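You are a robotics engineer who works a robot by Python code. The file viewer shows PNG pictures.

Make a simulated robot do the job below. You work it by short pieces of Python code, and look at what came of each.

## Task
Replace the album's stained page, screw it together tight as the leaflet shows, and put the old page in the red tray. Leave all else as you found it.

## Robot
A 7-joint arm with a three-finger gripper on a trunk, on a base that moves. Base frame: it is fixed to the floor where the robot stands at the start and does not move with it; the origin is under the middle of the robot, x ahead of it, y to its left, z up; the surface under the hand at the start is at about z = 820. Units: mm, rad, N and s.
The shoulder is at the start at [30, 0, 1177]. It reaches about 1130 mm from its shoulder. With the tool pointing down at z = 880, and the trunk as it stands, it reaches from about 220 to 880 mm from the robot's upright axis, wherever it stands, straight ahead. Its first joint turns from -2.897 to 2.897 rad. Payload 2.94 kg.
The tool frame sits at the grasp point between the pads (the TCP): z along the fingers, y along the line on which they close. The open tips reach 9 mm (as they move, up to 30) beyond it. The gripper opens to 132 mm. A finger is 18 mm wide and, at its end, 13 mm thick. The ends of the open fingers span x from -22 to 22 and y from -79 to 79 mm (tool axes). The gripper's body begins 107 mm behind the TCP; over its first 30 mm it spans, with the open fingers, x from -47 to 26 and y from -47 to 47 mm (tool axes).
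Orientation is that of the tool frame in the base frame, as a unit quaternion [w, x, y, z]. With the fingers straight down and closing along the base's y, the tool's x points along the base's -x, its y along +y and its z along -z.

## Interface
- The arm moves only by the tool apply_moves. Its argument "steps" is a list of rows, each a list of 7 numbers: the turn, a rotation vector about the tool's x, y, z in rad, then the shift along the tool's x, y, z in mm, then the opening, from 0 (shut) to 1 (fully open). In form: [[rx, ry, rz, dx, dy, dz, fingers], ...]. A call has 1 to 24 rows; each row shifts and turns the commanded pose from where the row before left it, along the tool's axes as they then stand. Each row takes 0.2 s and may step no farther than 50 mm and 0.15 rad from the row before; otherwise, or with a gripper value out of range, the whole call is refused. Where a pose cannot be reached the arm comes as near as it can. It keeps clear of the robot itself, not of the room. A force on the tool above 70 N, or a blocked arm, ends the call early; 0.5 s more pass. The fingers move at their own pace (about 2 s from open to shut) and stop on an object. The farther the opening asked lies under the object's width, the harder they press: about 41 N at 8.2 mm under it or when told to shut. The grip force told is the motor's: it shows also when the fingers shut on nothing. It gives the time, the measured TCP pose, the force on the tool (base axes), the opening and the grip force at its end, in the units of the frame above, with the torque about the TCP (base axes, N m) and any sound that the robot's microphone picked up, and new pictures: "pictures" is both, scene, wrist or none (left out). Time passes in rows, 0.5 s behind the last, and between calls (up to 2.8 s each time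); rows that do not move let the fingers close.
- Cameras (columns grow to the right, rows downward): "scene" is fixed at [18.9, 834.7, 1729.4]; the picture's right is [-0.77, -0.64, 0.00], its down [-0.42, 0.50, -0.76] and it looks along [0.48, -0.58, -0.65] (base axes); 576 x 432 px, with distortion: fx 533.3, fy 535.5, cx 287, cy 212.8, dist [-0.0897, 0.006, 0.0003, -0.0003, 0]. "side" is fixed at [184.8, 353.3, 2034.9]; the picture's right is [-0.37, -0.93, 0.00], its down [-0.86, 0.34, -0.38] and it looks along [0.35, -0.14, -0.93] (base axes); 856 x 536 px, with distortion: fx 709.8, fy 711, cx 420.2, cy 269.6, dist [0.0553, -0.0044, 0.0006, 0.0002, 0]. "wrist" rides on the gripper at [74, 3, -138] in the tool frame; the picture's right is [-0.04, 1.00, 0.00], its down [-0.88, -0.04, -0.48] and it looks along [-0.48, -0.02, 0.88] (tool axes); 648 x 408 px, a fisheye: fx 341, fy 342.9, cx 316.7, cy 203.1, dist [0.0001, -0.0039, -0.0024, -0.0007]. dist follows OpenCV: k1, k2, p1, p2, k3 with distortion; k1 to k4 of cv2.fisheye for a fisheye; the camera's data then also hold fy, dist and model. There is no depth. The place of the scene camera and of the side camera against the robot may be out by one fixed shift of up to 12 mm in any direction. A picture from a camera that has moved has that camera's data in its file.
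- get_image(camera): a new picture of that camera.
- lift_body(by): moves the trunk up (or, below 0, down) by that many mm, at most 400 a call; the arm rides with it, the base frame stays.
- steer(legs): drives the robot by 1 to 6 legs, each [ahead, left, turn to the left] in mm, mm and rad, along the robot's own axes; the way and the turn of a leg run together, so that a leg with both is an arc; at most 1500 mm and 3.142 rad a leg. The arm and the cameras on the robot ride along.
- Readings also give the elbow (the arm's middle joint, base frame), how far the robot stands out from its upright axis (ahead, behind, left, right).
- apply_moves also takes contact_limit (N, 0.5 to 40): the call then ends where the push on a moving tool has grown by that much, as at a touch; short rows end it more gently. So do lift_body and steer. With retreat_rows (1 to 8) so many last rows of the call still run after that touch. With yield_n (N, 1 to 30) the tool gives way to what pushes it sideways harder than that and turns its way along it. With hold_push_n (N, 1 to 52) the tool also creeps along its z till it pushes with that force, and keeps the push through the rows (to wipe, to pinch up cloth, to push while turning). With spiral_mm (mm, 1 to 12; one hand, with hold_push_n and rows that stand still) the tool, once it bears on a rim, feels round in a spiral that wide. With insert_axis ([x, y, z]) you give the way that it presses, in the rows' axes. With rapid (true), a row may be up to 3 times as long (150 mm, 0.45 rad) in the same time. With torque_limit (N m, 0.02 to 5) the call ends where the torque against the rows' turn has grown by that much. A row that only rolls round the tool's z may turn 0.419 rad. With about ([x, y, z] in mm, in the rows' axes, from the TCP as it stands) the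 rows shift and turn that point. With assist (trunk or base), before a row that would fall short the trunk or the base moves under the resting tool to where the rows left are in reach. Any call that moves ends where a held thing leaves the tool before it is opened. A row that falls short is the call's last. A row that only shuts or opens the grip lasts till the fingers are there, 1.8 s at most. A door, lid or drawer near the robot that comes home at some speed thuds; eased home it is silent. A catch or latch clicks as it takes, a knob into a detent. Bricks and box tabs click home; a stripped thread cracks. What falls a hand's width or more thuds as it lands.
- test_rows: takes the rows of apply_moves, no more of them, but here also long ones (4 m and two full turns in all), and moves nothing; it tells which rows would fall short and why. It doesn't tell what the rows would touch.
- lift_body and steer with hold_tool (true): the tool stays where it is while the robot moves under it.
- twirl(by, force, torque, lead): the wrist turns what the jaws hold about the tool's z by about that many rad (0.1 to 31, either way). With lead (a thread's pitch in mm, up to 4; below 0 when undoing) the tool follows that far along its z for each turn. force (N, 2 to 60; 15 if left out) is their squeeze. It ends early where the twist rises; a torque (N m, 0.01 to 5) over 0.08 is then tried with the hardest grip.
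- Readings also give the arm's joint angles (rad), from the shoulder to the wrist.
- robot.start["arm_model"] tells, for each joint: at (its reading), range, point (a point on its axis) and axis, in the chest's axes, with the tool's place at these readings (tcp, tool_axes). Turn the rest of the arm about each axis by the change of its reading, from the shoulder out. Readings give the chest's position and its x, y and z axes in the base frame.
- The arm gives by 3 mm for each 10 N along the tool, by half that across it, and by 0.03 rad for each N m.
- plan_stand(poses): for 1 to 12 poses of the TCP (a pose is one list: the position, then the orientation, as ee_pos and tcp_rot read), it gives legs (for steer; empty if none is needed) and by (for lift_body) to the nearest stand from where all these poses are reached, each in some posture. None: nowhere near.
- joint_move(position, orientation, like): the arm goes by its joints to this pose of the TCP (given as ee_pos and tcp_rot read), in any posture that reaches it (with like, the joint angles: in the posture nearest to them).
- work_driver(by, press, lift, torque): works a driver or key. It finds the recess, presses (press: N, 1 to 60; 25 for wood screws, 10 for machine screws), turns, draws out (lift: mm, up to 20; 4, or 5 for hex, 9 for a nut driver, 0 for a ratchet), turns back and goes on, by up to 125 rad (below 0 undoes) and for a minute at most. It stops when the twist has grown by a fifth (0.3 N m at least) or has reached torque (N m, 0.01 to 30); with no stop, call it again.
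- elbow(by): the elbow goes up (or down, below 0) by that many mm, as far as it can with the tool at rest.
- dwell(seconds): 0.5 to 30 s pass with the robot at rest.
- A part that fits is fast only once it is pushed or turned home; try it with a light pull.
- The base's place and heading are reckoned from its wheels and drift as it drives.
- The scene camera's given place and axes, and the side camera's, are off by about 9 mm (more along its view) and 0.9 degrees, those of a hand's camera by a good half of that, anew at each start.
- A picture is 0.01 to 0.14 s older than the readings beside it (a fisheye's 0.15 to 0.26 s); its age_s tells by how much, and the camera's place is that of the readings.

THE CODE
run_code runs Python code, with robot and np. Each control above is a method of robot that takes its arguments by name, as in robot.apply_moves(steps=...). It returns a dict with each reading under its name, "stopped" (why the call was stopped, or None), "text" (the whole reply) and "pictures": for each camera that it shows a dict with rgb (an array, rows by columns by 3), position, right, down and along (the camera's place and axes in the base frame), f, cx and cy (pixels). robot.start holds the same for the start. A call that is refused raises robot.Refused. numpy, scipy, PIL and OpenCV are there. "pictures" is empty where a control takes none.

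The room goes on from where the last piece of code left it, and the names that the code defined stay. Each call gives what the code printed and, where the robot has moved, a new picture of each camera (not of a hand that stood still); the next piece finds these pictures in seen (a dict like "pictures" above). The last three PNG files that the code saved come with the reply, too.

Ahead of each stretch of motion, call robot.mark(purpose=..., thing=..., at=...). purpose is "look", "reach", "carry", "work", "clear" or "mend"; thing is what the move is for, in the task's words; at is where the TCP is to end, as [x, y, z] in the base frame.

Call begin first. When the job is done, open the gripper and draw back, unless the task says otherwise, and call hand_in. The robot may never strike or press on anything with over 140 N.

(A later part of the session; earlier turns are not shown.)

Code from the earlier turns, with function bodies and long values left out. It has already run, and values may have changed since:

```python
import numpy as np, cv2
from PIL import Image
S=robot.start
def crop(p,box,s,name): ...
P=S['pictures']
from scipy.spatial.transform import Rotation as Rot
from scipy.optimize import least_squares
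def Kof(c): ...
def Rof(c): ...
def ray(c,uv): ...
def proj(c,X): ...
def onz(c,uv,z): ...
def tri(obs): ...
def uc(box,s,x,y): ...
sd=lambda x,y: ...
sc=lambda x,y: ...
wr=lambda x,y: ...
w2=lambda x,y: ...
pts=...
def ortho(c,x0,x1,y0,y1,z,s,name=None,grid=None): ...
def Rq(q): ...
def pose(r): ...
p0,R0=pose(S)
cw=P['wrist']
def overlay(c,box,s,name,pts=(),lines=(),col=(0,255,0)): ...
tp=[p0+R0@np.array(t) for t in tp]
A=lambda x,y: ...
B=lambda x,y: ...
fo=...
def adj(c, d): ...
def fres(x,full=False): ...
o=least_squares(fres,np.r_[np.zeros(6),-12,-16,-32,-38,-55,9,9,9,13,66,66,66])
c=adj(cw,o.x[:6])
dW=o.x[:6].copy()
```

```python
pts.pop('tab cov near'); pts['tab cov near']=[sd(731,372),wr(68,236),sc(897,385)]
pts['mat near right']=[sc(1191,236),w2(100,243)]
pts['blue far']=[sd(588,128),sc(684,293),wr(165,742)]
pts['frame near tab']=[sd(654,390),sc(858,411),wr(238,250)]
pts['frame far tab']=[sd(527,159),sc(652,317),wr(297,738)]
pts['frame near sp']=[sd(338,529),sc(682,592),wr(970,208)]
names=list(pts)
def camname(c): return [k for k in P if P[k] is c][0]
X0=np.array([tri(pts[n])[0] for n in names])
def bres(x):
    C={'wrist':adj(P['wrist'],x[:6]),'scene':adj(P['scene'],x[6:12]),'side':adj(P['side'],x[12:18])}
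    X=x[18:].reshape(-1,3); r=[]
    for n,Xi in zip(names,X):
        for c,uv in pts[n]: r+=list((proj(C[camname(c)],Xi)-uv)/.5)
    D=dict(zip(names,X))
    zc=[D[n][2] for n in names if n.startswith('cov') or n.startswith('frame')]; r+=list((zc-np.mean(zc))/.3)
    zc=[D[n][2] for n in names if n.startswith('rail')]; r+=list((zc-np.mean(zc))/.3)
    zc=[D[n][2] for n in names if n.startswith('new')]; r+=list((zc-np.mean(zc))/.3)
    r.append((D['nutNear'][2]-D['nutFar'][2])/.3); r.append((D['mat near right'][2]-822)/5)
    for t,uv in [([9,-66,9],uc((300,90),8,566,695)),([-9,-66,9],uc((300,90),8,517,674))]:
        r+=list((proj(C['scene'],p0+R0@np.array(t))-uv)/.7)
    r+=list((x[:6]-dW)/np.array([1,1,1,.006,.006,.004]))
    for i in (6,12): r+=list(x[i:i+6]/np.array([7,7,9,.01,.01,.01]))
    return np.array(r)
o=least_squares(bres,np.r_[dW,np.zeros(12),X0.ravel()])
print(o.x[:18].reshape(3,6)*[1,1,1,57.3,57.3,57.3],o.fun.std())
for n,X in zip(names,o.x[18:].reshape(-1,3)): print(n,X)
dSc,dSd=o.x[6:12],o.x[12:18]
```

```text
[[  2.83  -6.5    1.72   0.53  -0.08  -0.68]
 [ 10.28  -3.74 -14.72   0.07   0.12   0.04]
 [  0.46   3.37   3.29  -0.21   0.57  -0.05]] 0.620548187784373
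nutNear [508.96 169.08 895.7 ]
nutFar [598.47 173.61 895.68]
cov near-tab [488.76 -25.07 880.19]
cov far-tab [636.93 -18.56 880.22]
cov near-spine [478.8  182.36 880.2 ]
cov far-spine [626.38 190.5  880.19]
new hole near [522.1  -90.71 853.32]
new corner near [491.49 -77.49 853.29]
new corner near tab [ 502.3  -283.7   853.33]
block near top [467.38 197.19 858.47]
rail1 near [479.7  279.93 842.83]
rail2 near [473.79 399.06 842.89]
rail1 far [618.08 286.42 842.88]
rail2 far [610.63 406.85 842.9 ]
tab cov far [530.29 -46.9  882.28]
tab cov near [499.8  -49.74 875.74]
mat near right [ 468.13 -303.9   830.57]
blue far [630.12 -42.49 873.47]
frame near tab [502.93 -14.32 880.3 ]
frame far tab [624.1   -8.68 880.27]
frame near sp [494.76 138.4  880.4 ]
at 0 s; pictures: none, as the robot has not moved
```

```python
from scipy.spatial.transform import Slerp
last=S; LOG=[S]
def rep(r,keys=('time','stopped','ee_pos','tcp_rot','force','wrist_torque','finger_gap','grasp_force','joint angles')):
    skip=('elbow','trunk travel','robot x','stands out','chest')
    print(' | '.join(l for l in r['text'].split('\n') if not l.startswith(skip)))
def did(r,quiet=False):
    global last
    last=r; LOG.append(r)
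    if not quiet: rep(r)
    return r
Rdown=np.diag([-1.,1,-1])
def Rt(yaw,tilt=0):
    # yaw (deg) about base z from the start heading; tilt (deg): the fingers lean toward the tool's -x side
    return Rot.from_euler('z',yaw,degrees=True).as_matrix()@Rdown@Rot.from_euler('y',-tilt,degrees=True).as_matrix()
def rows_from(poses,grips,start=None):
    p,R=start or pose(last); rows=[]
    for (q,Q),g in zip(poses,grips):
        rows.append([*Rot.from_matrix(R.T@Q).as_rotvec(),*(R.T@(q-p)),float(g)]); p,R=q,Q
    return [[float(v) for v in r] for r in rows]
def plan(wps,step=35,rstep=.12,blend=25,start=None,nmin=2):
    p,R=start or pose(last)
    Ps=[p]+[np.array(w[0],float) for w in wps]; Rs=[R]+[w[1] for w in wps]
    L=[max(np.linalg.norm(Ps[i+1]-Ps[i]),Rot.from_matrix(Rs[i].T@Rs[i+1]).magnitude()/rstep*step,1e-3) for i in range(len(wps))]
    s=np.r_[0,np.cumsum(L)]; sl=Slerp(s,Rot.from_matrix(Rs)); Ps=np.array(Ps)
    lin=lambda t:np.array([np.interp(t,s,Ps[:,k]) for k in range(3)])
    def at(t):
        for i in range(1,len(wps)):
            b=min(blend,L[i-1]/2,L[i]/2)
            if abs(t-s[i])<b:
                u=(t-s[i]+b)/(2*b); return (1-u)**2*lin(s[i]-b)+2*u*(1-u)*Ps[i]+u*u*lin(s[i]+b)
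        return lin(t)
    n=nmin
    while True:
        w=np.ones(n)
        if n>=3: w[0]=w[-1]=.45
        if n>=6: w[0]=w[-1]=.3; w[1]=w[-2]=.7
        if s[-1]/w.sum()<=step: break
        n+=1
    ts=np.minimum(np.cumsum(w)/w.sum()*s[-1],s[-1])
    return [(at(t),sl(t).as_matrix()) for t in ts]
G=1.0
def go(wps,gap=None,step=35,rstep=.12,blend=25,test=False,pictures='both',still=0,nmin=2,start=None,**kw):
    global G
    ps=plan(wps,step,rstep,blend,nmin=nmin,start=start); ps+=[ps[-1]]*still
    g=G if gap is None else gap/132
    rows=rows_from(ps,[g]*len(ps),start)
    if test: print(len(rows),robot.test_rows(steps=rows)['text']); return rows
    assert len(rows)<=24,len(rows)
    G=g
    return did(robot.apply_moves(steps=rows,pictures=pictures,**kw))
robot.mark(purpose='reach',thing='near nut of the album',at=[509,169,915])
r=go([([509,169,960],Rt(88))],gap=46)
```

```text
time: 4.3 | ee_pos: [509.7, 167.9, 962.0] | tcp_rot: [-0.001, -0.695, 0.719, -0.001] | force: [-0.5, -0.3, 0.3] | wrist_torque: [0.0, 0.02, 0.01] | finger_gap: 46.2 | grasp_force: 0.1 | joint angles: [-0.335, 0.202, 0.503, 1.796, -0.002, 0.637, -1.201] | joints allow a turn about the tool's z of: [4.189, -1.745]
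at 4 s; pictures: scene, wrist, side
```

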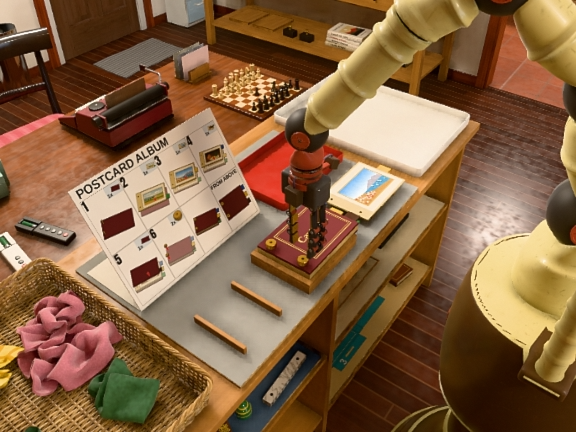

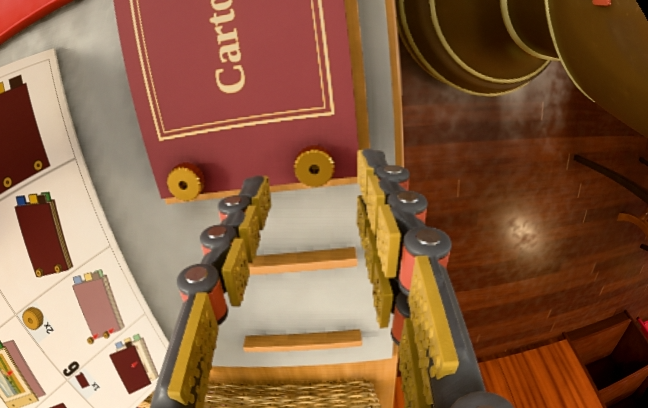

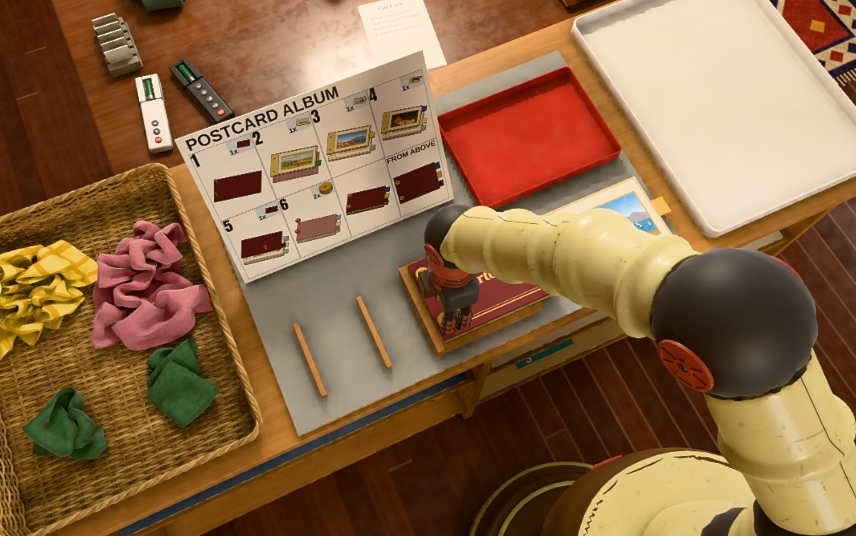

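```python
V1=dict(seen); r1=last; p1,R1=pose(r1)
c=V1['wrist']; print((c['position']-p1)@R1, (Rof(c)@R1).round(4).tolist(), (Rof(cw)@R0).round(4).tolist())
c=r1['pictures']['wrist']; print((c['position']-p1)@R1, (Rof(c)@R1).round(4).tolist())
print(r1['text'])
crop(V1['wrist'],(140,90,440,290),4,'a.png')
crop(V1['wrist'],(160,208,460,408),4,'b.png')
crop(V1['scene'],(240,170,370,300),8,'c.png')
```

```text
[  75.1     4.96 -137.59] [[-0.0424, 0.9991, 0.0003], [-0.8784, -0.0372, -0.4765], [-0.4761, -0.0205, 0.8791]] [[-0.0437, 0.999, -0.0004], [-0.8799, -0.0387, -0.4736], [-0.4732, -0.0204, 0.8807]]
[  75.1     4.96 -137.59] [[-0.0424, 0.9991, 0.0003], [-0.8784, -0.0372, -0.4765], [-0.4761, -0.0205, 0.8791]]
time: 4.3
ee_pos: [509.7, 167.9, 962.0]
tcp_rot: [-0.001, -0.695, 0.719, -0.001]
force: [-0.5, -0.3, 0.3]
wrist_torque: [0.0, 0.02, 0.01]
finger_gap: 46.2
grasp_force: 0.1
joint angles: [-0.335, 0.202, 0.503, 1.796, -0.002, 0.637, -1.201]
elbow: [240.4, 74.0, 1537.6]
joints allow a turn about the tool's z of: [4.189, -1.745]
trunk travel left (down, up): [-241.0, 299.0]
robot x, y, heading: [2.3, -0.2, -0.001]
stands out: [572.0, 270.0, 277.0, 270.0]
chest position: [5.0, 1.8, 1175.8]
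chest axes: [[1.0, 0.0, -0.004], [0.0, 1.0, -0.0021], [0.004, 0.0021, 1.0]]
at 4 s; pictures: a.png, b.png, c.png
```

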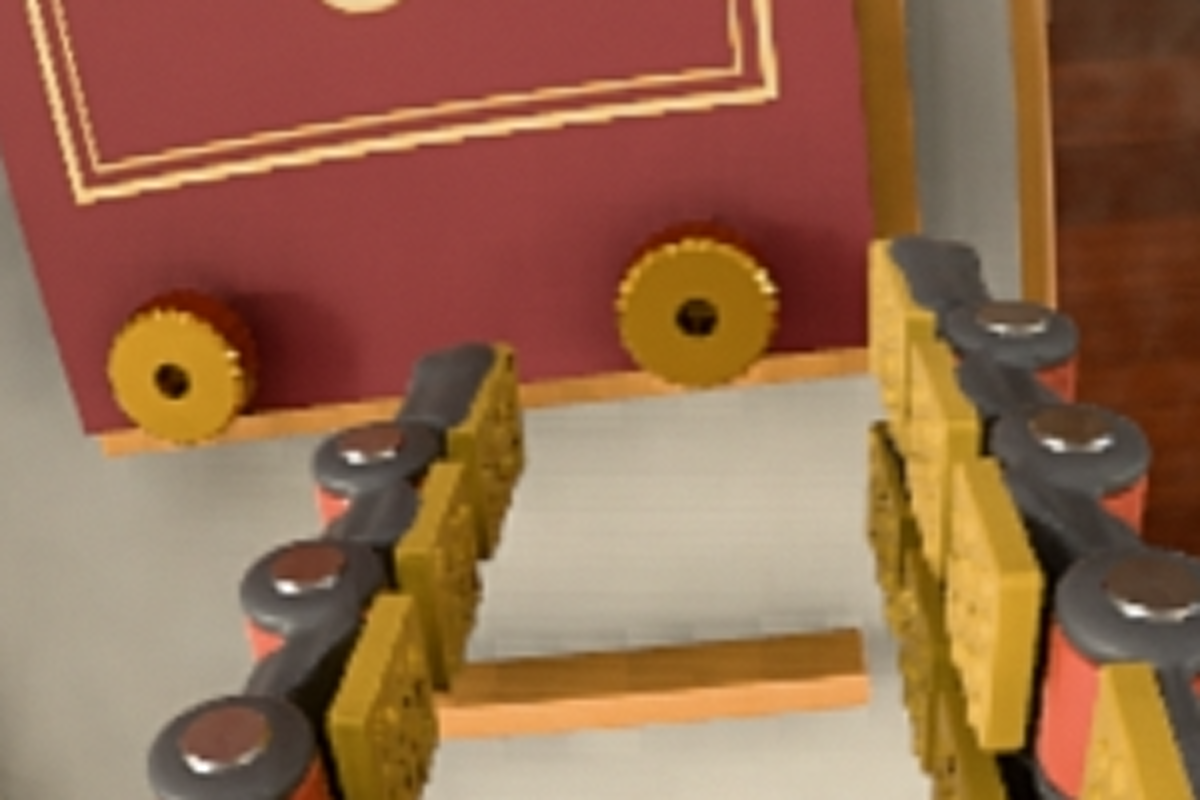

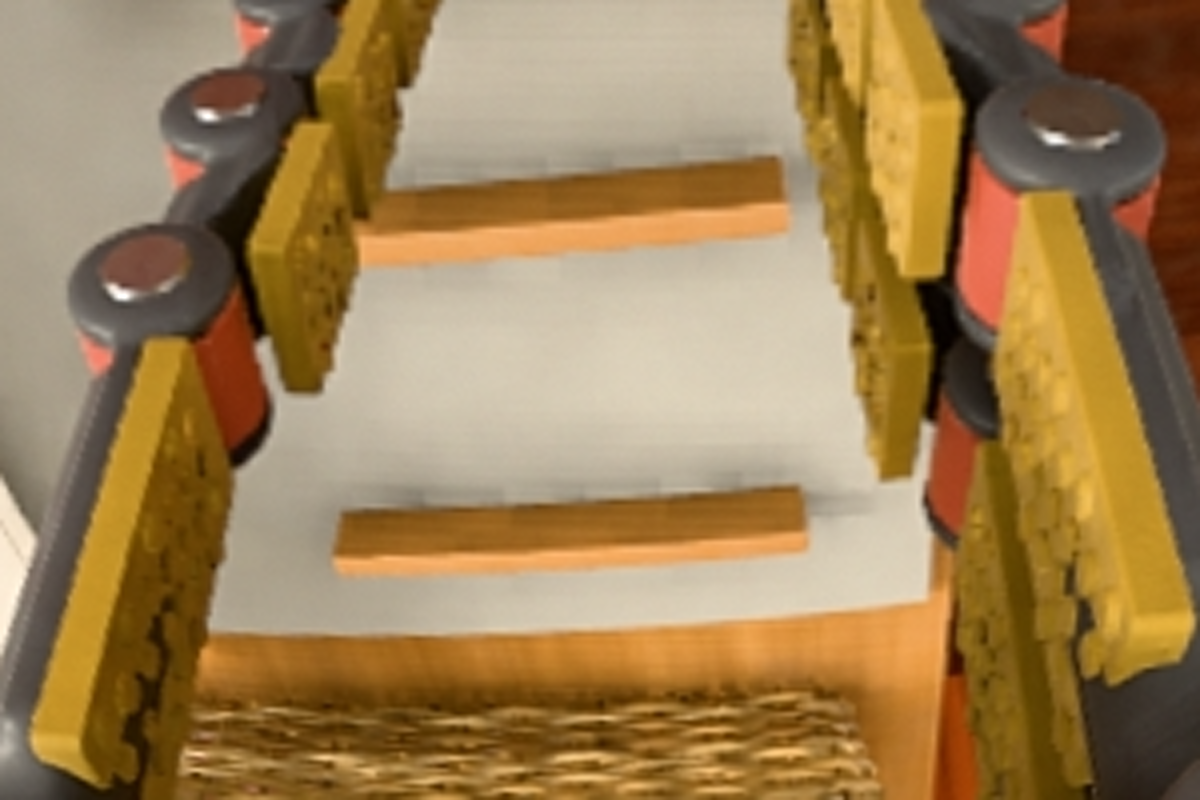

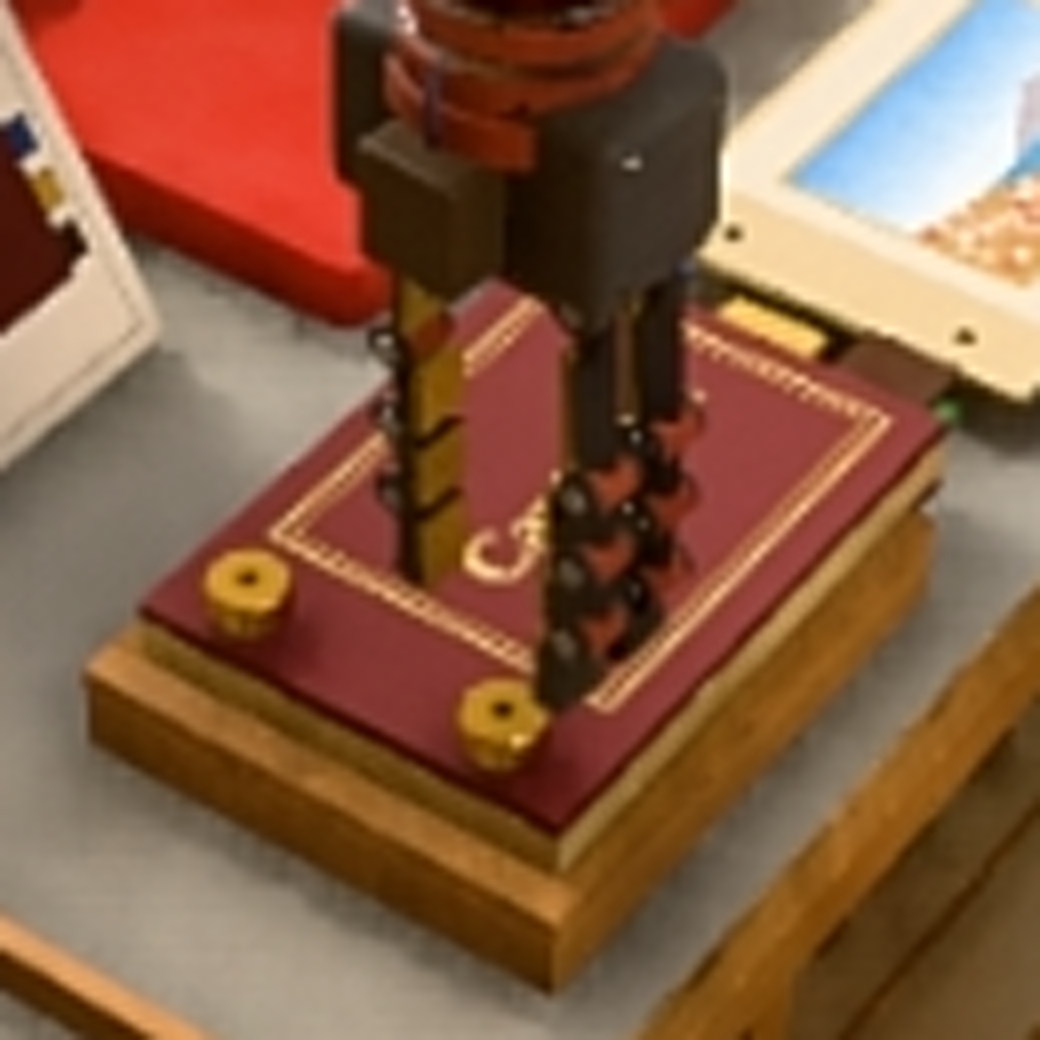

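```python
AM=S['arm_model']
def fk(r,q=None):
    q=np.array(r['joint angles'] if q is None else q); T=np.eye(4)
    for i in range(7):
        a=np.array(AM['axis'][i]);a=a/np.linalg.norm(a);pt=np.array(AM['point'][i]);Q=Rot.from_rotvec(a*(q[i]-AM['at'][i])).as_matrix()
        M=np.eye(4);M[:3,:3]=Q;M[:3,3]=pt-Q@pt;T=T@M
    p=T[:3,:3]@AM['tcp']+T[:3,3];R=T[:3,:3]@np.array(AM['tool_axes']).T
    C=np.array(r['chest axes']).T
    return np.array(r['chest position'])+C@p,C@R
for r in LOG: print(fk(r)[0],pose(r)[0],Rot.from_matrix(fk(r)[1]@pose(r)[1].T).as_rotvec()*1000)
c=adj(cw,dW); M0=dict(cw); M0.pop('rgb'); M0['position']=(c['position']-p0)@R0; M0['right'],M0['down'],M0['along']=Rof(c)@R0
def wcam(p,R,M,rgb=None):
    c=dict(M); c['position']=p+R@M['position']; c['right'],c['down'],c['along']=Rof(M)@R.T; c['rgb']=rgb; return c
a1=lambda x,y:uc((140,90),4,x,y); b1=lambda x,y:uc((160,208),4,x,y)
fo1=[(0,1,-1,0,a1(514,343)),(0,-1,-1,0,a1(525,463)),(0,-1,-1,1,a1(492,556)),(0,1,-1,2,a1(464,463)),(0,1,-1,4,a1(413,595)),(0,-1,-1,5,b1(321,391)),
(1,1,1,0,a1(868,241)),(-1,1,1,0,a1(870,424)),(1,1,1,2,a1(908,342)),(1,1,1,4,a1(950,462)),(1,-1,1,5,a1(982,750)),(-1,-1,1,5,b1(880,478))]
OBS={n:[({'wrist':0}.get(camname(c),camname(c)),uv) for c,uv in v] for n,v in pts.items()}
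OBS['tab cov near']=OBS['tab cov near'][:2]+[('scene',uc((240,170),8,953,379))]
OBS['nutNear'].append((1,a1(697,316))); OBS['nutFar'].append((1,a1(172,380)))
OBS['frame near sp'].append((1,a1(776,97))); OBS['frame far sp']=[(1,a1(80,202)),('side',sd(218,290)[1]),('scene',sc(468,486)[1])]
OBS['cov far-spine'].append((1,a1(85,437)))
OBS['rail1 near'].append((1,b1(788,217))); OBS['rail2 near'].append((1,b1(807,541))); OBS['rail2 far'].append((1,b1(335,566)))
OBS['mat near left']=[(1,b1(928,600)),('scene',(241,386)),('side',(299,435))]
OBS['new hole far']=[(0,w2(461,476)[1]),('scene',uc((240,170),8,734,233))]
OBS['new corner far tab']=[('scene',sc(891,110)[1]),('side',(635.5,176.5))]
VP={0:(p0,R0),1:(p1,R1)}
FO=[(fo,131.9),(fo1,46.2)]
Xs={n:X for n,X in zip(names,o.x[18:].reshape(-1,3))}
def bundle(extra=None):
    global MW,CS,CD,Xs,VQ,TIP
    names=list(OBS); vs=list(VP)
    C0={'scene':adj(P['scene'],dSc),'side':adj(P['side'],dSd),**{v:wcam(*VP[v],M0) for v in vs}}
    X0=np.array([Xs[n] if n in Xs else tri([(C0[k],uv) for k,uv in OBS[n]])[0] for n in names])
    nf=len(FO); i1=30+nf; i2=i1+6*len(vs)
    def unpack(x):
        M=adj(M0,x[:6]); C={'scene':adj(P['scene'],x[6:12]),'side':adj(P['side'],x[12:18])}; Q={}
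        for v,d in zip(vs,x[i1:i2].reshape(-1,6)):
            Q[v]=(VP[v][0]+d[:3],Rot.from_rotvec(d[3:]).as_matrix()@VP[v][1]); C[v]=wcam(*Q[v],M)
        return M,C,Q,dict(zip(names,x[i2:].reshape(-1,3)))
    byc={}
    for n in names:
        for k,uv in OBS[n]: byc.setdefault(k,[]).append((n,uv))
    def res(x):
        M,C,Q,D=unpack(x); r=[]
        for k,l in byc.items(): r+=list(((proj(C[k],np.array([D[n] for n,_ in l]))-np.array([u for _,u in l]))/.5).ravel())
        z=np.r_[0,x[18:23]];hw=x[23:26];fc=x[26];gy=x[27:30]
        for (f_,gap),tz in zip(FO,x[30:i1]):
            X=np.array([[f*fc+s*hw[l//2],ys*(gap/2+gy[l//2]),tz+z[l]] for f,s,ys,l,uv in f_])
            r+=list(((proj(M,X)-np.array([t[4] for t in f_]))/.6).ravel())
        r+=[(x[30]-9)/.5,(hw[0]-9)/.4,(fc-13)/.4,gy[0]/.3]
        for pre in (('cov','frame'),('rail',),('new',),('nut',),('mat',)):
            zc=np.array([D[n][2] for n in names if n.startswith(pre)]); r+=list((zc-zc.mean())/.3)
        r.append((D['mat near right'][2]-823)/5)
        for t,uv in [([9,-66,9],uc((300,90),8,566,695)),([-9,-66,9],uc((300,90),8,517,674))]:
            r+=list((proj(C['scene'],Q[0][0]+Q[0][1]@np.array(t))-uv)/.7)
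        r+=list((x[:6]+dW)/np.array([4,4,4,.008,.008,.008]))
        for i in (6,12): r+=list(x[i:i+6]/np.array([8,8,11,.01,.01,.01]))
        r+=list((x[i1:i2].reshape(-1,6)/np.array([1.2,1.2,1.2,.003,.003,.003])).ravel())
        if extra: r+=list(extra(M,C,Q,D,x[30:i1]))
        return np.array(r)
    x0=np.r_[np.zeros(6),dSc,dSd,-24.5,-32,-51,-58,-76,9,9,9,13,0,0,0,9,[28]*(nf-1),np.zeros(6*len(vs)),X0.ravel()]
    o=least_squares(res,x0,loss='soft_l1',f_scale=2,x_scale='jac')
    MW,C,VQ,Xs=unpack(o.x); CS,CD=C['scene'],C['side']; TIP=o.x[30:i1]
    print('rms',o.fun.std(),'mount',MW['position'],o.x[3:6]*57.3,'fing',o.x[18:i1]); print(o.x[i1:i2].reshape(-1,6)*[1,1,1,1e3,1e3,1e3])
    for n in names: print(n,Xs[n],[round(float(np.linalg.norm(proj(C[k],Xs[n])-uv)),1) for k,uv in OBS[n]])
bundle()
```

```text
[ 493.88    6.76 1011.42] [ 498.1    7.5 1008.8] [ 1.99 -1.5  -0.03]
[505.09 165.34 964.91] [509.7 167.9 962. ] [ 1.73 -3.55  0.73]
rms 0.8802754941708156 mount [  79.23    5.98 -133.46] [-0.44 -0.24  0.09] fing [-24.61 -31.74 -50.9  -57.77 -76.86   8.77   8.6    8.51  12.87   0.63   1.57   2.12   9.    30.32]
[[ 0.89 -0.42  0.79  5.71  0.94 -0.81]
 [-0.58  0.55 -1.27 -3.27 -1.04 -0.38]]
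nutNear [509.31 169.46 897.99] [0.3, 0.3, 0.8, 0.4]
nutFar [598.31 173.79 897.94] [0.4, 0.1, 0.2]
cov near-tab [488.47 -24.29 882.85] [0.5, 0.9, 0.4]
cov far-tab [636.84 -18.08 882.91] [0.6, 0.4, 0.3]
cov near-spine [478.95 183.1  882.88] [0.5, 0.3, 0.3]
cov far-spine [626.98 190.33 882.85] [0.1, 0.8, 0.1]
new hole near [522.32 -90.31 854.51] [0.3, 0.5, 0.2]
new corner near [491.66 -76.97 854.48] [0.2, 0.9, 0.4]
new corner near tab [ 501.97 -283.16  854.5 ] [0.4, 0.1]
block near top [467.65 197.92 861.36] [0.8, 0.4, 0.2]
rail1 near [479.53 281.32 847.45] [0.2, 0.7, 1.5, 0.9]
rail2 near [473.8  399.7  847.43] [0.8, 0.5, 0.7, 0.4]
rail1 far [617.85 287.09 847.44] [0.1, 0.2]
rail2 far [610.91 407.12 847.44] [0.5, 0.2, 0.2, 0.1]
tab cov far [530.55 -46.46 883.66] [0.3, 0.3, 1.3]
tab cov near [500.15 -49.45 876.22] [0.4, 0.3, 0.9]
mat near right [ 468.4  -306.29  828.37] [1.2, 0.3]
blue far [629.81 -41.85 876.44] [0.1, 0.7, 0.2]
frame near tab [502.69 -13.58 882.95] [0.3, 0.5, 0.1]
frame far tab [624.03  -8.16 882.95] [0.3, 0.2, 0.2]
frame near sp [494.95 138.96 883.04] [0.4, 0.5, 0.6, 0.2]
frame far sp [615.67 145.06 882.95] [0.1, 0.4, 0.1]
mat near left [430.61 460.78 828.35] [0.2, 0.3, 0.1]
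new hole far [611.11 -85.68 854.51] [0.1, 0.2]
new corner far tab [ 649.53 -278.07  854.46] [1.4, 0.6]
at 4 s; pictures: none, as the robot has not moved
```

```python
robot.mark(purpose='reach',thing='near nut of the album',at=[509.3,169.5,914])
r=go([([509.6,169.2,923],Rt(88))],gap=38,step=20)
r2=r; crop(r['pictures']['wrist'],(140,100,440,300),4,'a.png')
c=wcam(*pose(r),MW); print(proj(c,Xs['nutNear']),proj(c,Xs['nutFar']))
```

```text
time: 5.2 | ee_pos: [508.9, 168.3, 924.2] | tcp_rot: [0.001, -0.694, 0.72, 0.003] | force: [-0.1, 0.0, 0.5] | wrist_torque: [0.02, -0.05, 0.0] | finger_gap: 37.6 | grasp_force: 0.0 | joint angles: [-0.332, 0.255, 0.538, 1.78, 0.016, 0.565, -1.216] | joints allow a turn about the tool's z of: [4.189, -1.745]
[312.26 195.02] [160.63 211.59]
at 5 s; pictures: scene, wrist, side, a.png
```

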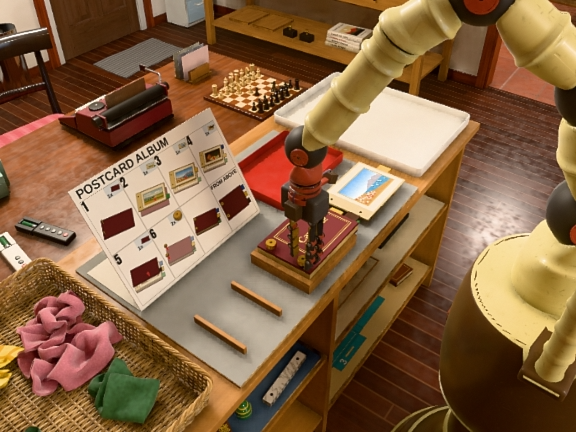

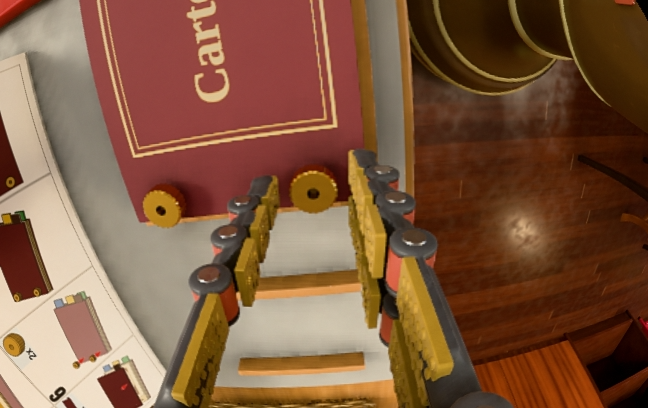

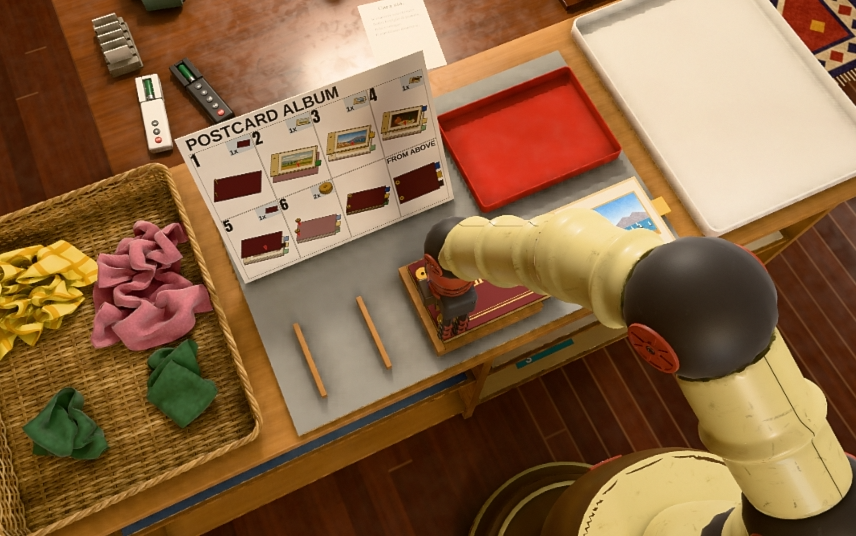

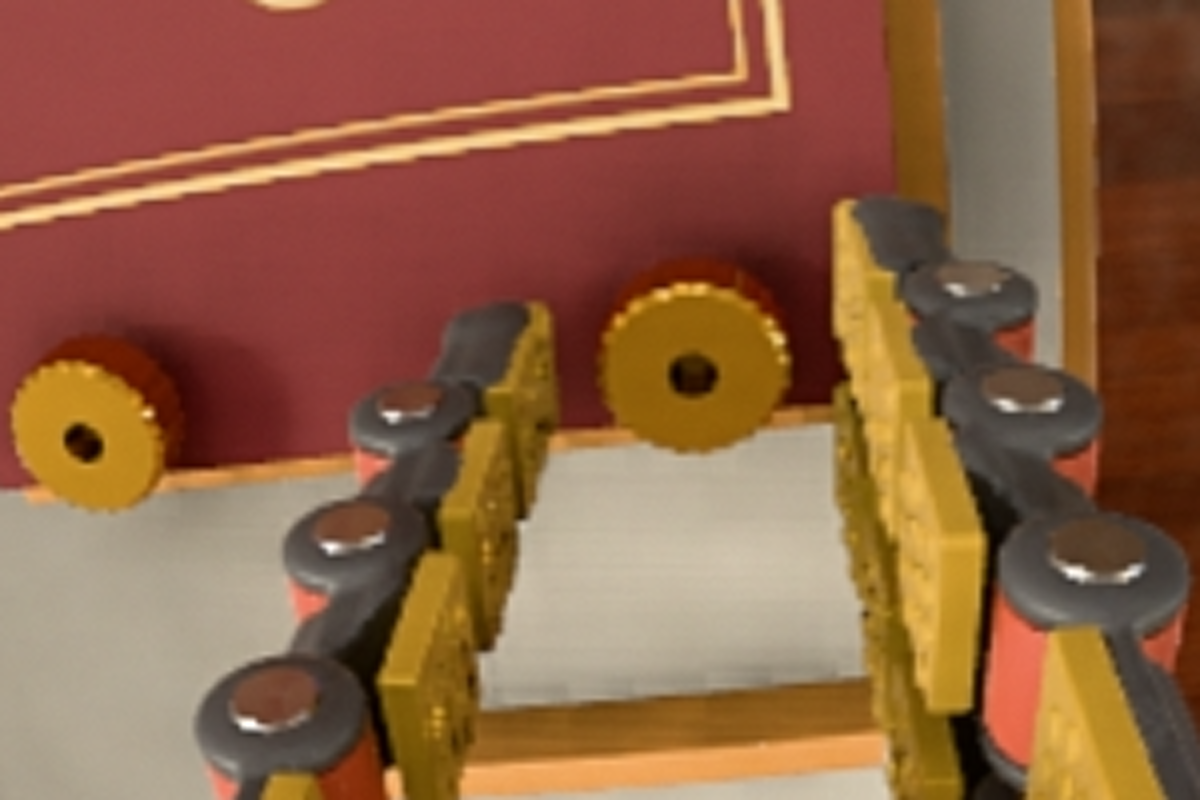

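```python
def shift(d,n,gap=None,pictures='both',still=0,quiet=False,**kw):
    global G
    if gap is not None: G=gap/132
    R=pose(last)[1]; v=R.T@np.array(d,float)/n
    rows=[[0,0,0,*map(float,v),G]]*n+[[0,0,0,0,0,0,G]]*still
    return did(robot.apply_moves(steps=rows,pictures=pictures,**kw),quiet)
r=shift([0,0,-21],21,contact_limit=3)
r3=r; crop(r['pictures']['wrist'],(110,100,410,300),4,'a.png')
```

```text
time: 8.5 | ee_pos: [508.2, 169.8, 914.0] | tcp_rot: [0.001, -0.694, 0.72, 0.003] | force: [0.9, 0.3, 0.5] | wrist_torque: [-0.02, 0.02, 0.03] | finger_gap: 37.6 | grasp_force: 0.0 | joint angles: [-0.333, 0.269, 0.55, 1.775, 0.016, 0.545, -1.216] | joints allow a turn about the tool's z of: [4.189, -1.745] | stopped in row 14: the force on the tool changed by as much as was asked; the commanded pose now lies on the row's line, as far along as the tool got
at 8 s; pictures: scene, wrist, side, a.png
```

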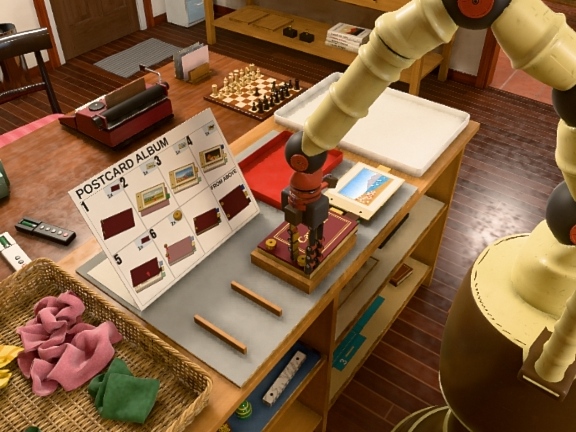

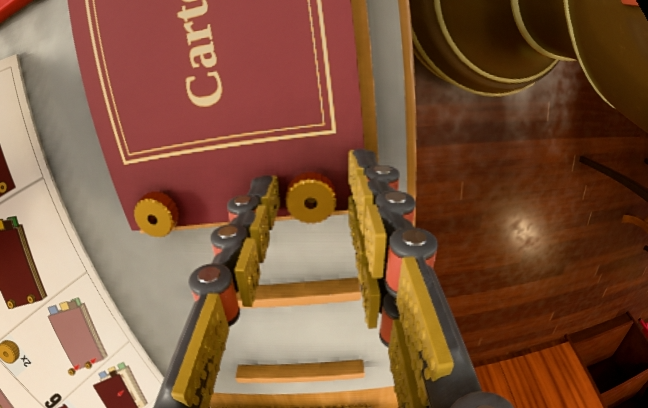

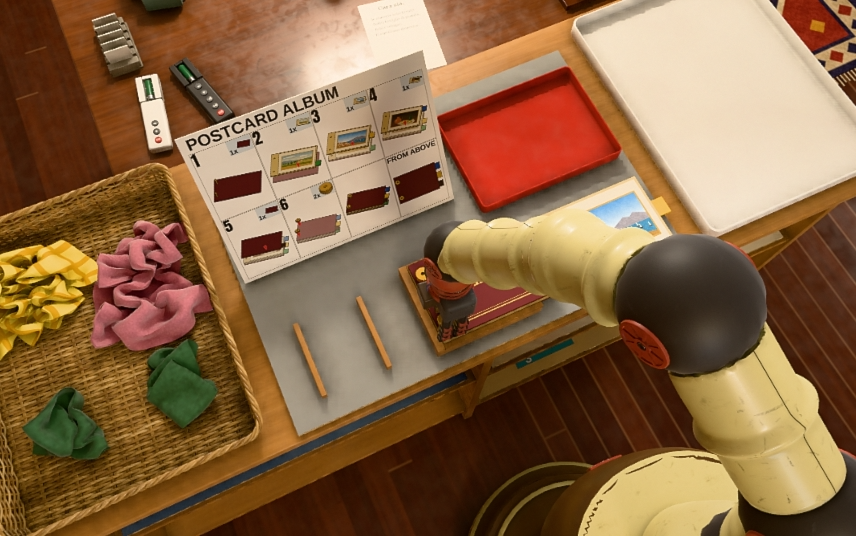

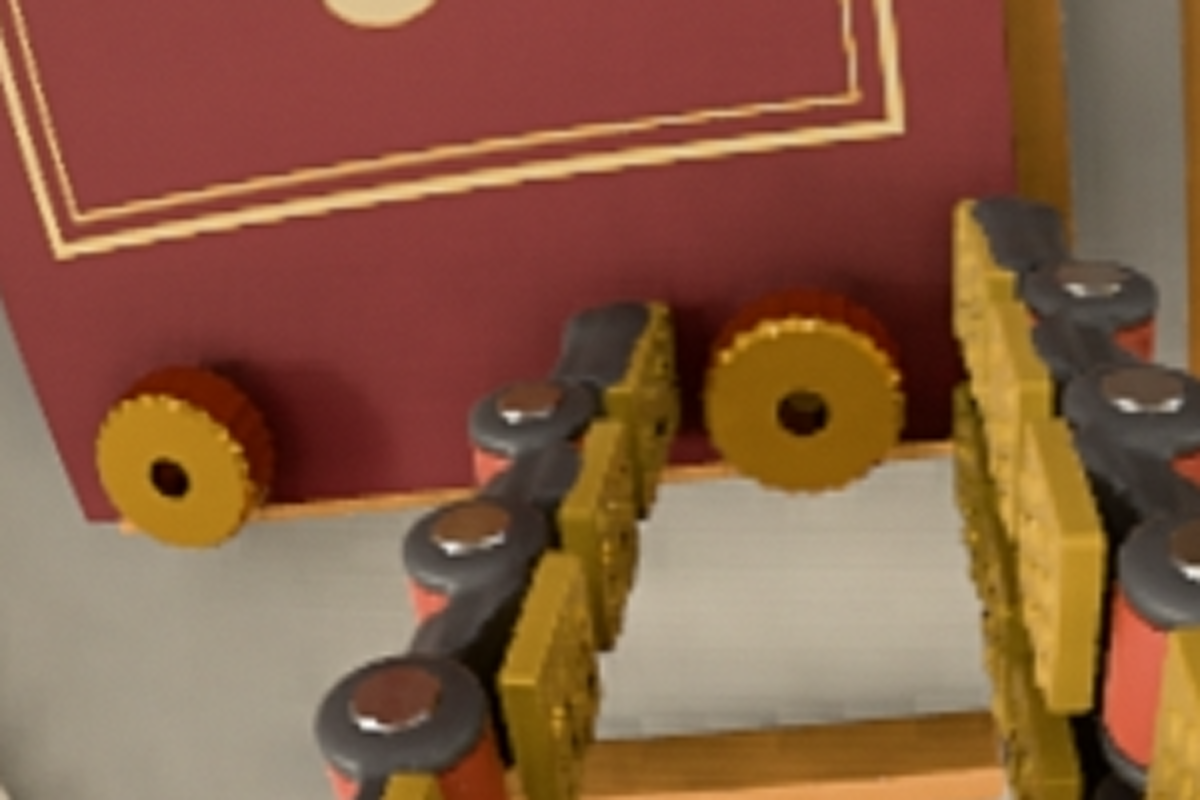

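```python
a2=lambda x,y:uc((140,100),4,x,y); a3=lambda x,y:uc((110,100),4,x,y)
VP[2]=pose(r2); VP[3]=pose(r3)
OBS['nutNear']+=[(2,a2(694,374)),(3,a3(803,413))]; OBS['nutFar']+=[(2,a2(84,442)),(3,a3(169,478))]
OBS['frame near sp']+=[(2,a2(789,107)),(3,a3(904,132))]; OBS['frame far sp']+=[(3,a3(57,259))]; OBS['cov far-spine']+=[(3,a3(87,522))]
OBS['rail2 near']+=[(2,(363.3,364.5)),(3,(363.5,371.8))]; OBS['rail2 far']+=[(2,(239,372.3)),(3,(236.3,378.8))]
fo3=[(0,1,-1,0,a3(669,303)),(0,-1,-1,0,a3(679,422)),(0,-1,-1,1,a3(649,518)),(0,1,-1,2,a3(623,421)),(0,-1,-1,3,a3(616,649)),(0,1,-1,4,a3(579,553)),
(1,1,1,0,a3(954,201)),(-1,1,1,0,a3(955,386)),(1,1,1,4,a3(1024,420)),(1,-1,1,5,a3(1048,712))]
FO.append((fo3,37.6))
ex=lambda M,C,Q,D,tz:[(Q[3][0][2]-tz[2]-D['frame near sp'][2]-.3)/.4,(tz[2]-30)/.6]
bundle(ex)
q,Q=VQ[3]; print('nut in tool',(Xs['nutNear']-q)@Q, 'tool z',Q[:,2]*1000)
c=wcam(q,Q,MW); print('dia',np.linalg.norm(onz(c,a3(706,408),Xs['nutNear'][2])-onz(c,a3(904,408),Xs['nutNear'][2])))
for r in LOG:
    cc=r['pictures']['wrist'];p,R=pose(r)
    print(fk(r)[0],p,cc['position']-R@[74,3,-138],Rot.from_matrix(fk(r)[1]@pose(r)[1].T).as_rotvec()*1000)
```

```text
rms 0.8721836637951089 mount [  79.3     6.01 -132.98] [-0.57 -0.23  0.1 ] fing [-24.51 -31.51 -50.56 -57.42 -76.53   8.73   8.57   8.51  12.87   0.39   1.47   2.05   8.85  30.1   30.23]
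[[ 0.47 -0.32  0.82  5.24  1.31 -0.8 ]
 [-0.72  0.26 -1.06 -5.94 -1.82 -0.73]
 [ 0.54  0.89  0.01 -0.49  1.95  0.02]
 [-0.01 -0.64 -0.16  2.44  0.43  0.55]]
nutNear [509.2  169.29 898.2 ] [0.3, 0.2, 0.7, 0.5, 0.0, 0.1]
nutFar [598.07 173.57 898.16] [0.4, 0.1, 0.2, 0.1, 0.1]
cov near-tab [488.36 -24.14 883.1 ] [0.5, 0.9, 0.4]
cov far-tab [636.62 -17.98 883.16] [0.6, 0.5, 0.3]
cov near-spine [478.87 182.81 883.12] [0.5, 0.4, 0.3]
cov far-spine [626.74 189.78 883.03] [0.2, 0.9, 0.3, 0.5]
new hole near [522.21 -90.07 854.79] [0.3, 0.4, 0.2]
new corner near [491.59 -76.74 854.77] [0.2, 0.9, 0.4]
new corner near tab [ 501.88 -282.64  854.79] [0.4, 0.1]
block near top [467.64 197.64 861.5 ] [0.8, 0.4, 0.2]
rail1 near [479.54 280.96 847.51] [0.2, 0.7, 1.5, 0.9]
rail2 near [474.08 398.8  847.34] [0.8, 0.5, 0.8, 0.7, 0.6, 0.5]
rail1 far [617.78 286.69 847.49] [0.1, 0.2]
rail2 far [610.74 406.97 847.61] [0.5, 0.3, 0.3, 0.4, 0.6, 0.2]
tab cov far [530.36 -46.27 883.98] [0.3, 0.3, 1.3]
tab cov near [500.02 -49.25 876.51] [0.4, 0.3, 0.9]
mat near right [ 468.46 -306.    828.39] [1.2, 0.3]
blue far [629.52 -41.69 876.82] [0.1, 0.7, 0.2]
frame near tab [502.55 -13.45 883.2 ] [0.3, 0.5, 0.1]
frame far tab [623.81  -8.07 883.2 ] [0.3, 0.2, 0.2]
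frame near sp [494.68 138.79 883.31] [0.4, 0.5, 0.5, 0.4, 0.3, 0.3]
frame far sp [615.62 144.93 883.23] [0.2, 0.4, 0.2, 0.3]
mat near left [430.75 460.2  828.37] [0.2, 0.3, 0.1]
new hole far [610.96 -85.51 854.79] [0.1, 0.2]
new corner far tab [ 649.23 -277.53  854.74] [1.4, 0.6]
nut in tool [-0.04 -1.06 15.63] tool z [  -3.16    8.15 -999.96]
dia 24.480327052261032
[ 493.88    6.76 1011.42] [ 498.1    7.5 1008.8] [ 500.1     6.52 1007.81] [ 1.99 -1.5  -0.03]
[505.09 165.34 964.91] [509.7 167.9 962. ] [507.7  166.87 961.59] [ 1.73 -3.55  0.73]
[505.4  166.68 926.81] [508.9 168.3 924.2] [509.14 168.73 922.91] [ 2.42 -3.11  0.42]
[504.74 166.85 915.55] [508.2 169.8 914. ] [508.54 169.43 912.61] [ 1.74 -1.94  1.25]
at 8 s; pictures: none, as the robot has not moved
```

```python
robot.mark(purpose='work',thing='near nut of the album',at=[509.2,169.3,917])
r=shift([1.0,0,3.2],1,pictures='none')
r=did(robot.twirl(by=-3.2,force=30,torque=1.0,lead=-1.0))
```

```text
time: 8.9 | ee_pos: [508.7, 168.2, 915.2] | tcp_rot: [0.001, -0.694, 0.72, 0.003] | force: [-0.6, -1.0, 0.6] | wrist_torque: [-0.02, 0.0, -0.01] | finger_gap: 37.6 | grasp_force: 0.1 | joint angles: [-0.333, 0.265, 0.546, 1.777, 0.017, 0.548, -1.216] | joints allow a turn about the tool's z of: [4.189, -1.745]
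time: 20.1 | ee_pos: [508.7, 170.0, 915.9] | tcp_rot: [0.003, 0.966, -0.258, -0.005] | force: [-0.3, 0.4, -0.3] | mean force: [-0.02, 0.03, -2.26] | wrist_torque: [-0.02, 0.02, -0.01] | finger_gap: 35.4 | grasp_force: 0.0 | joint angles: [-0.339, 0.255, 0.572, 1.747, 0.003, 0.574, -2.285] | fingers rolled: -3.194 | strokes: 2
at 20 s; pictures: scene, wrist, side
```

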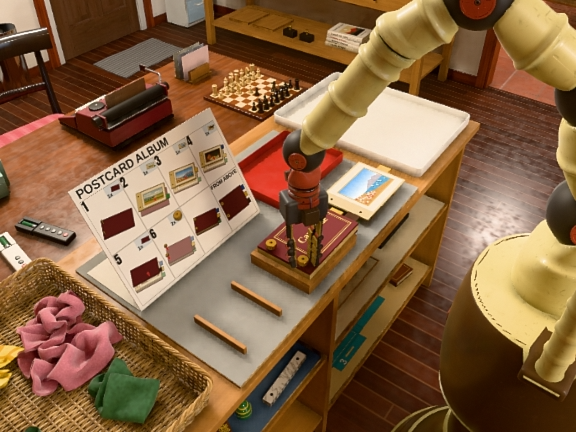

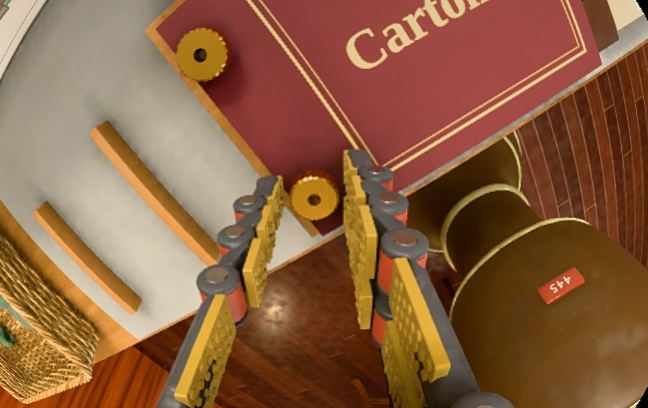

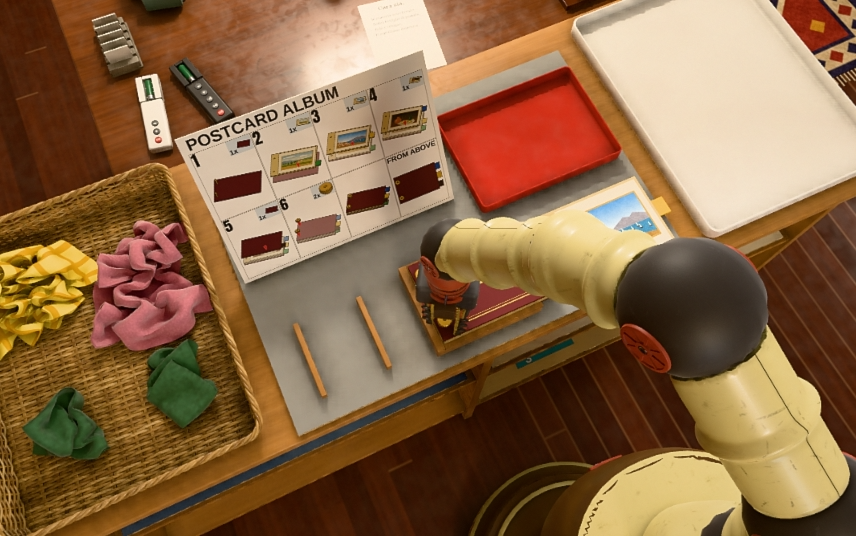

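```python
r4=last; V4=dict(seen); crop(V4['wrist'],(130,0,430,260),4,'a.png'); crop(V4['wrist'],(498,0,648,130),4,'b.png')
print(proj(MW,[0,0,17.5]))
r=did(robot.twirl(by=-28,force=20,torque=0.6,lead=-1.0))
```

```text
[312.61 200.87]
time: 77.0 | ee_pos: [510.6, 171.3, 924.8] | tcp_rot: [0.008, 0.997, -0.081, -0.004] | force: [0.4, 0.4, -0.7] | wrist_torque: [-0.04, 0.02, -0.02] | finger_gap: 24.1 | grasp_force: 40.5 | joint angles: [-0.347, 0.202, 0.642, 1.696, -0.016, 0.609, -2.62] | fingers rolled: -22.34 | strokes: 8 | stopped: it has come off its thread and is still held
at 77 s; pictures: scene, wrist, side, a.png, b.png
```

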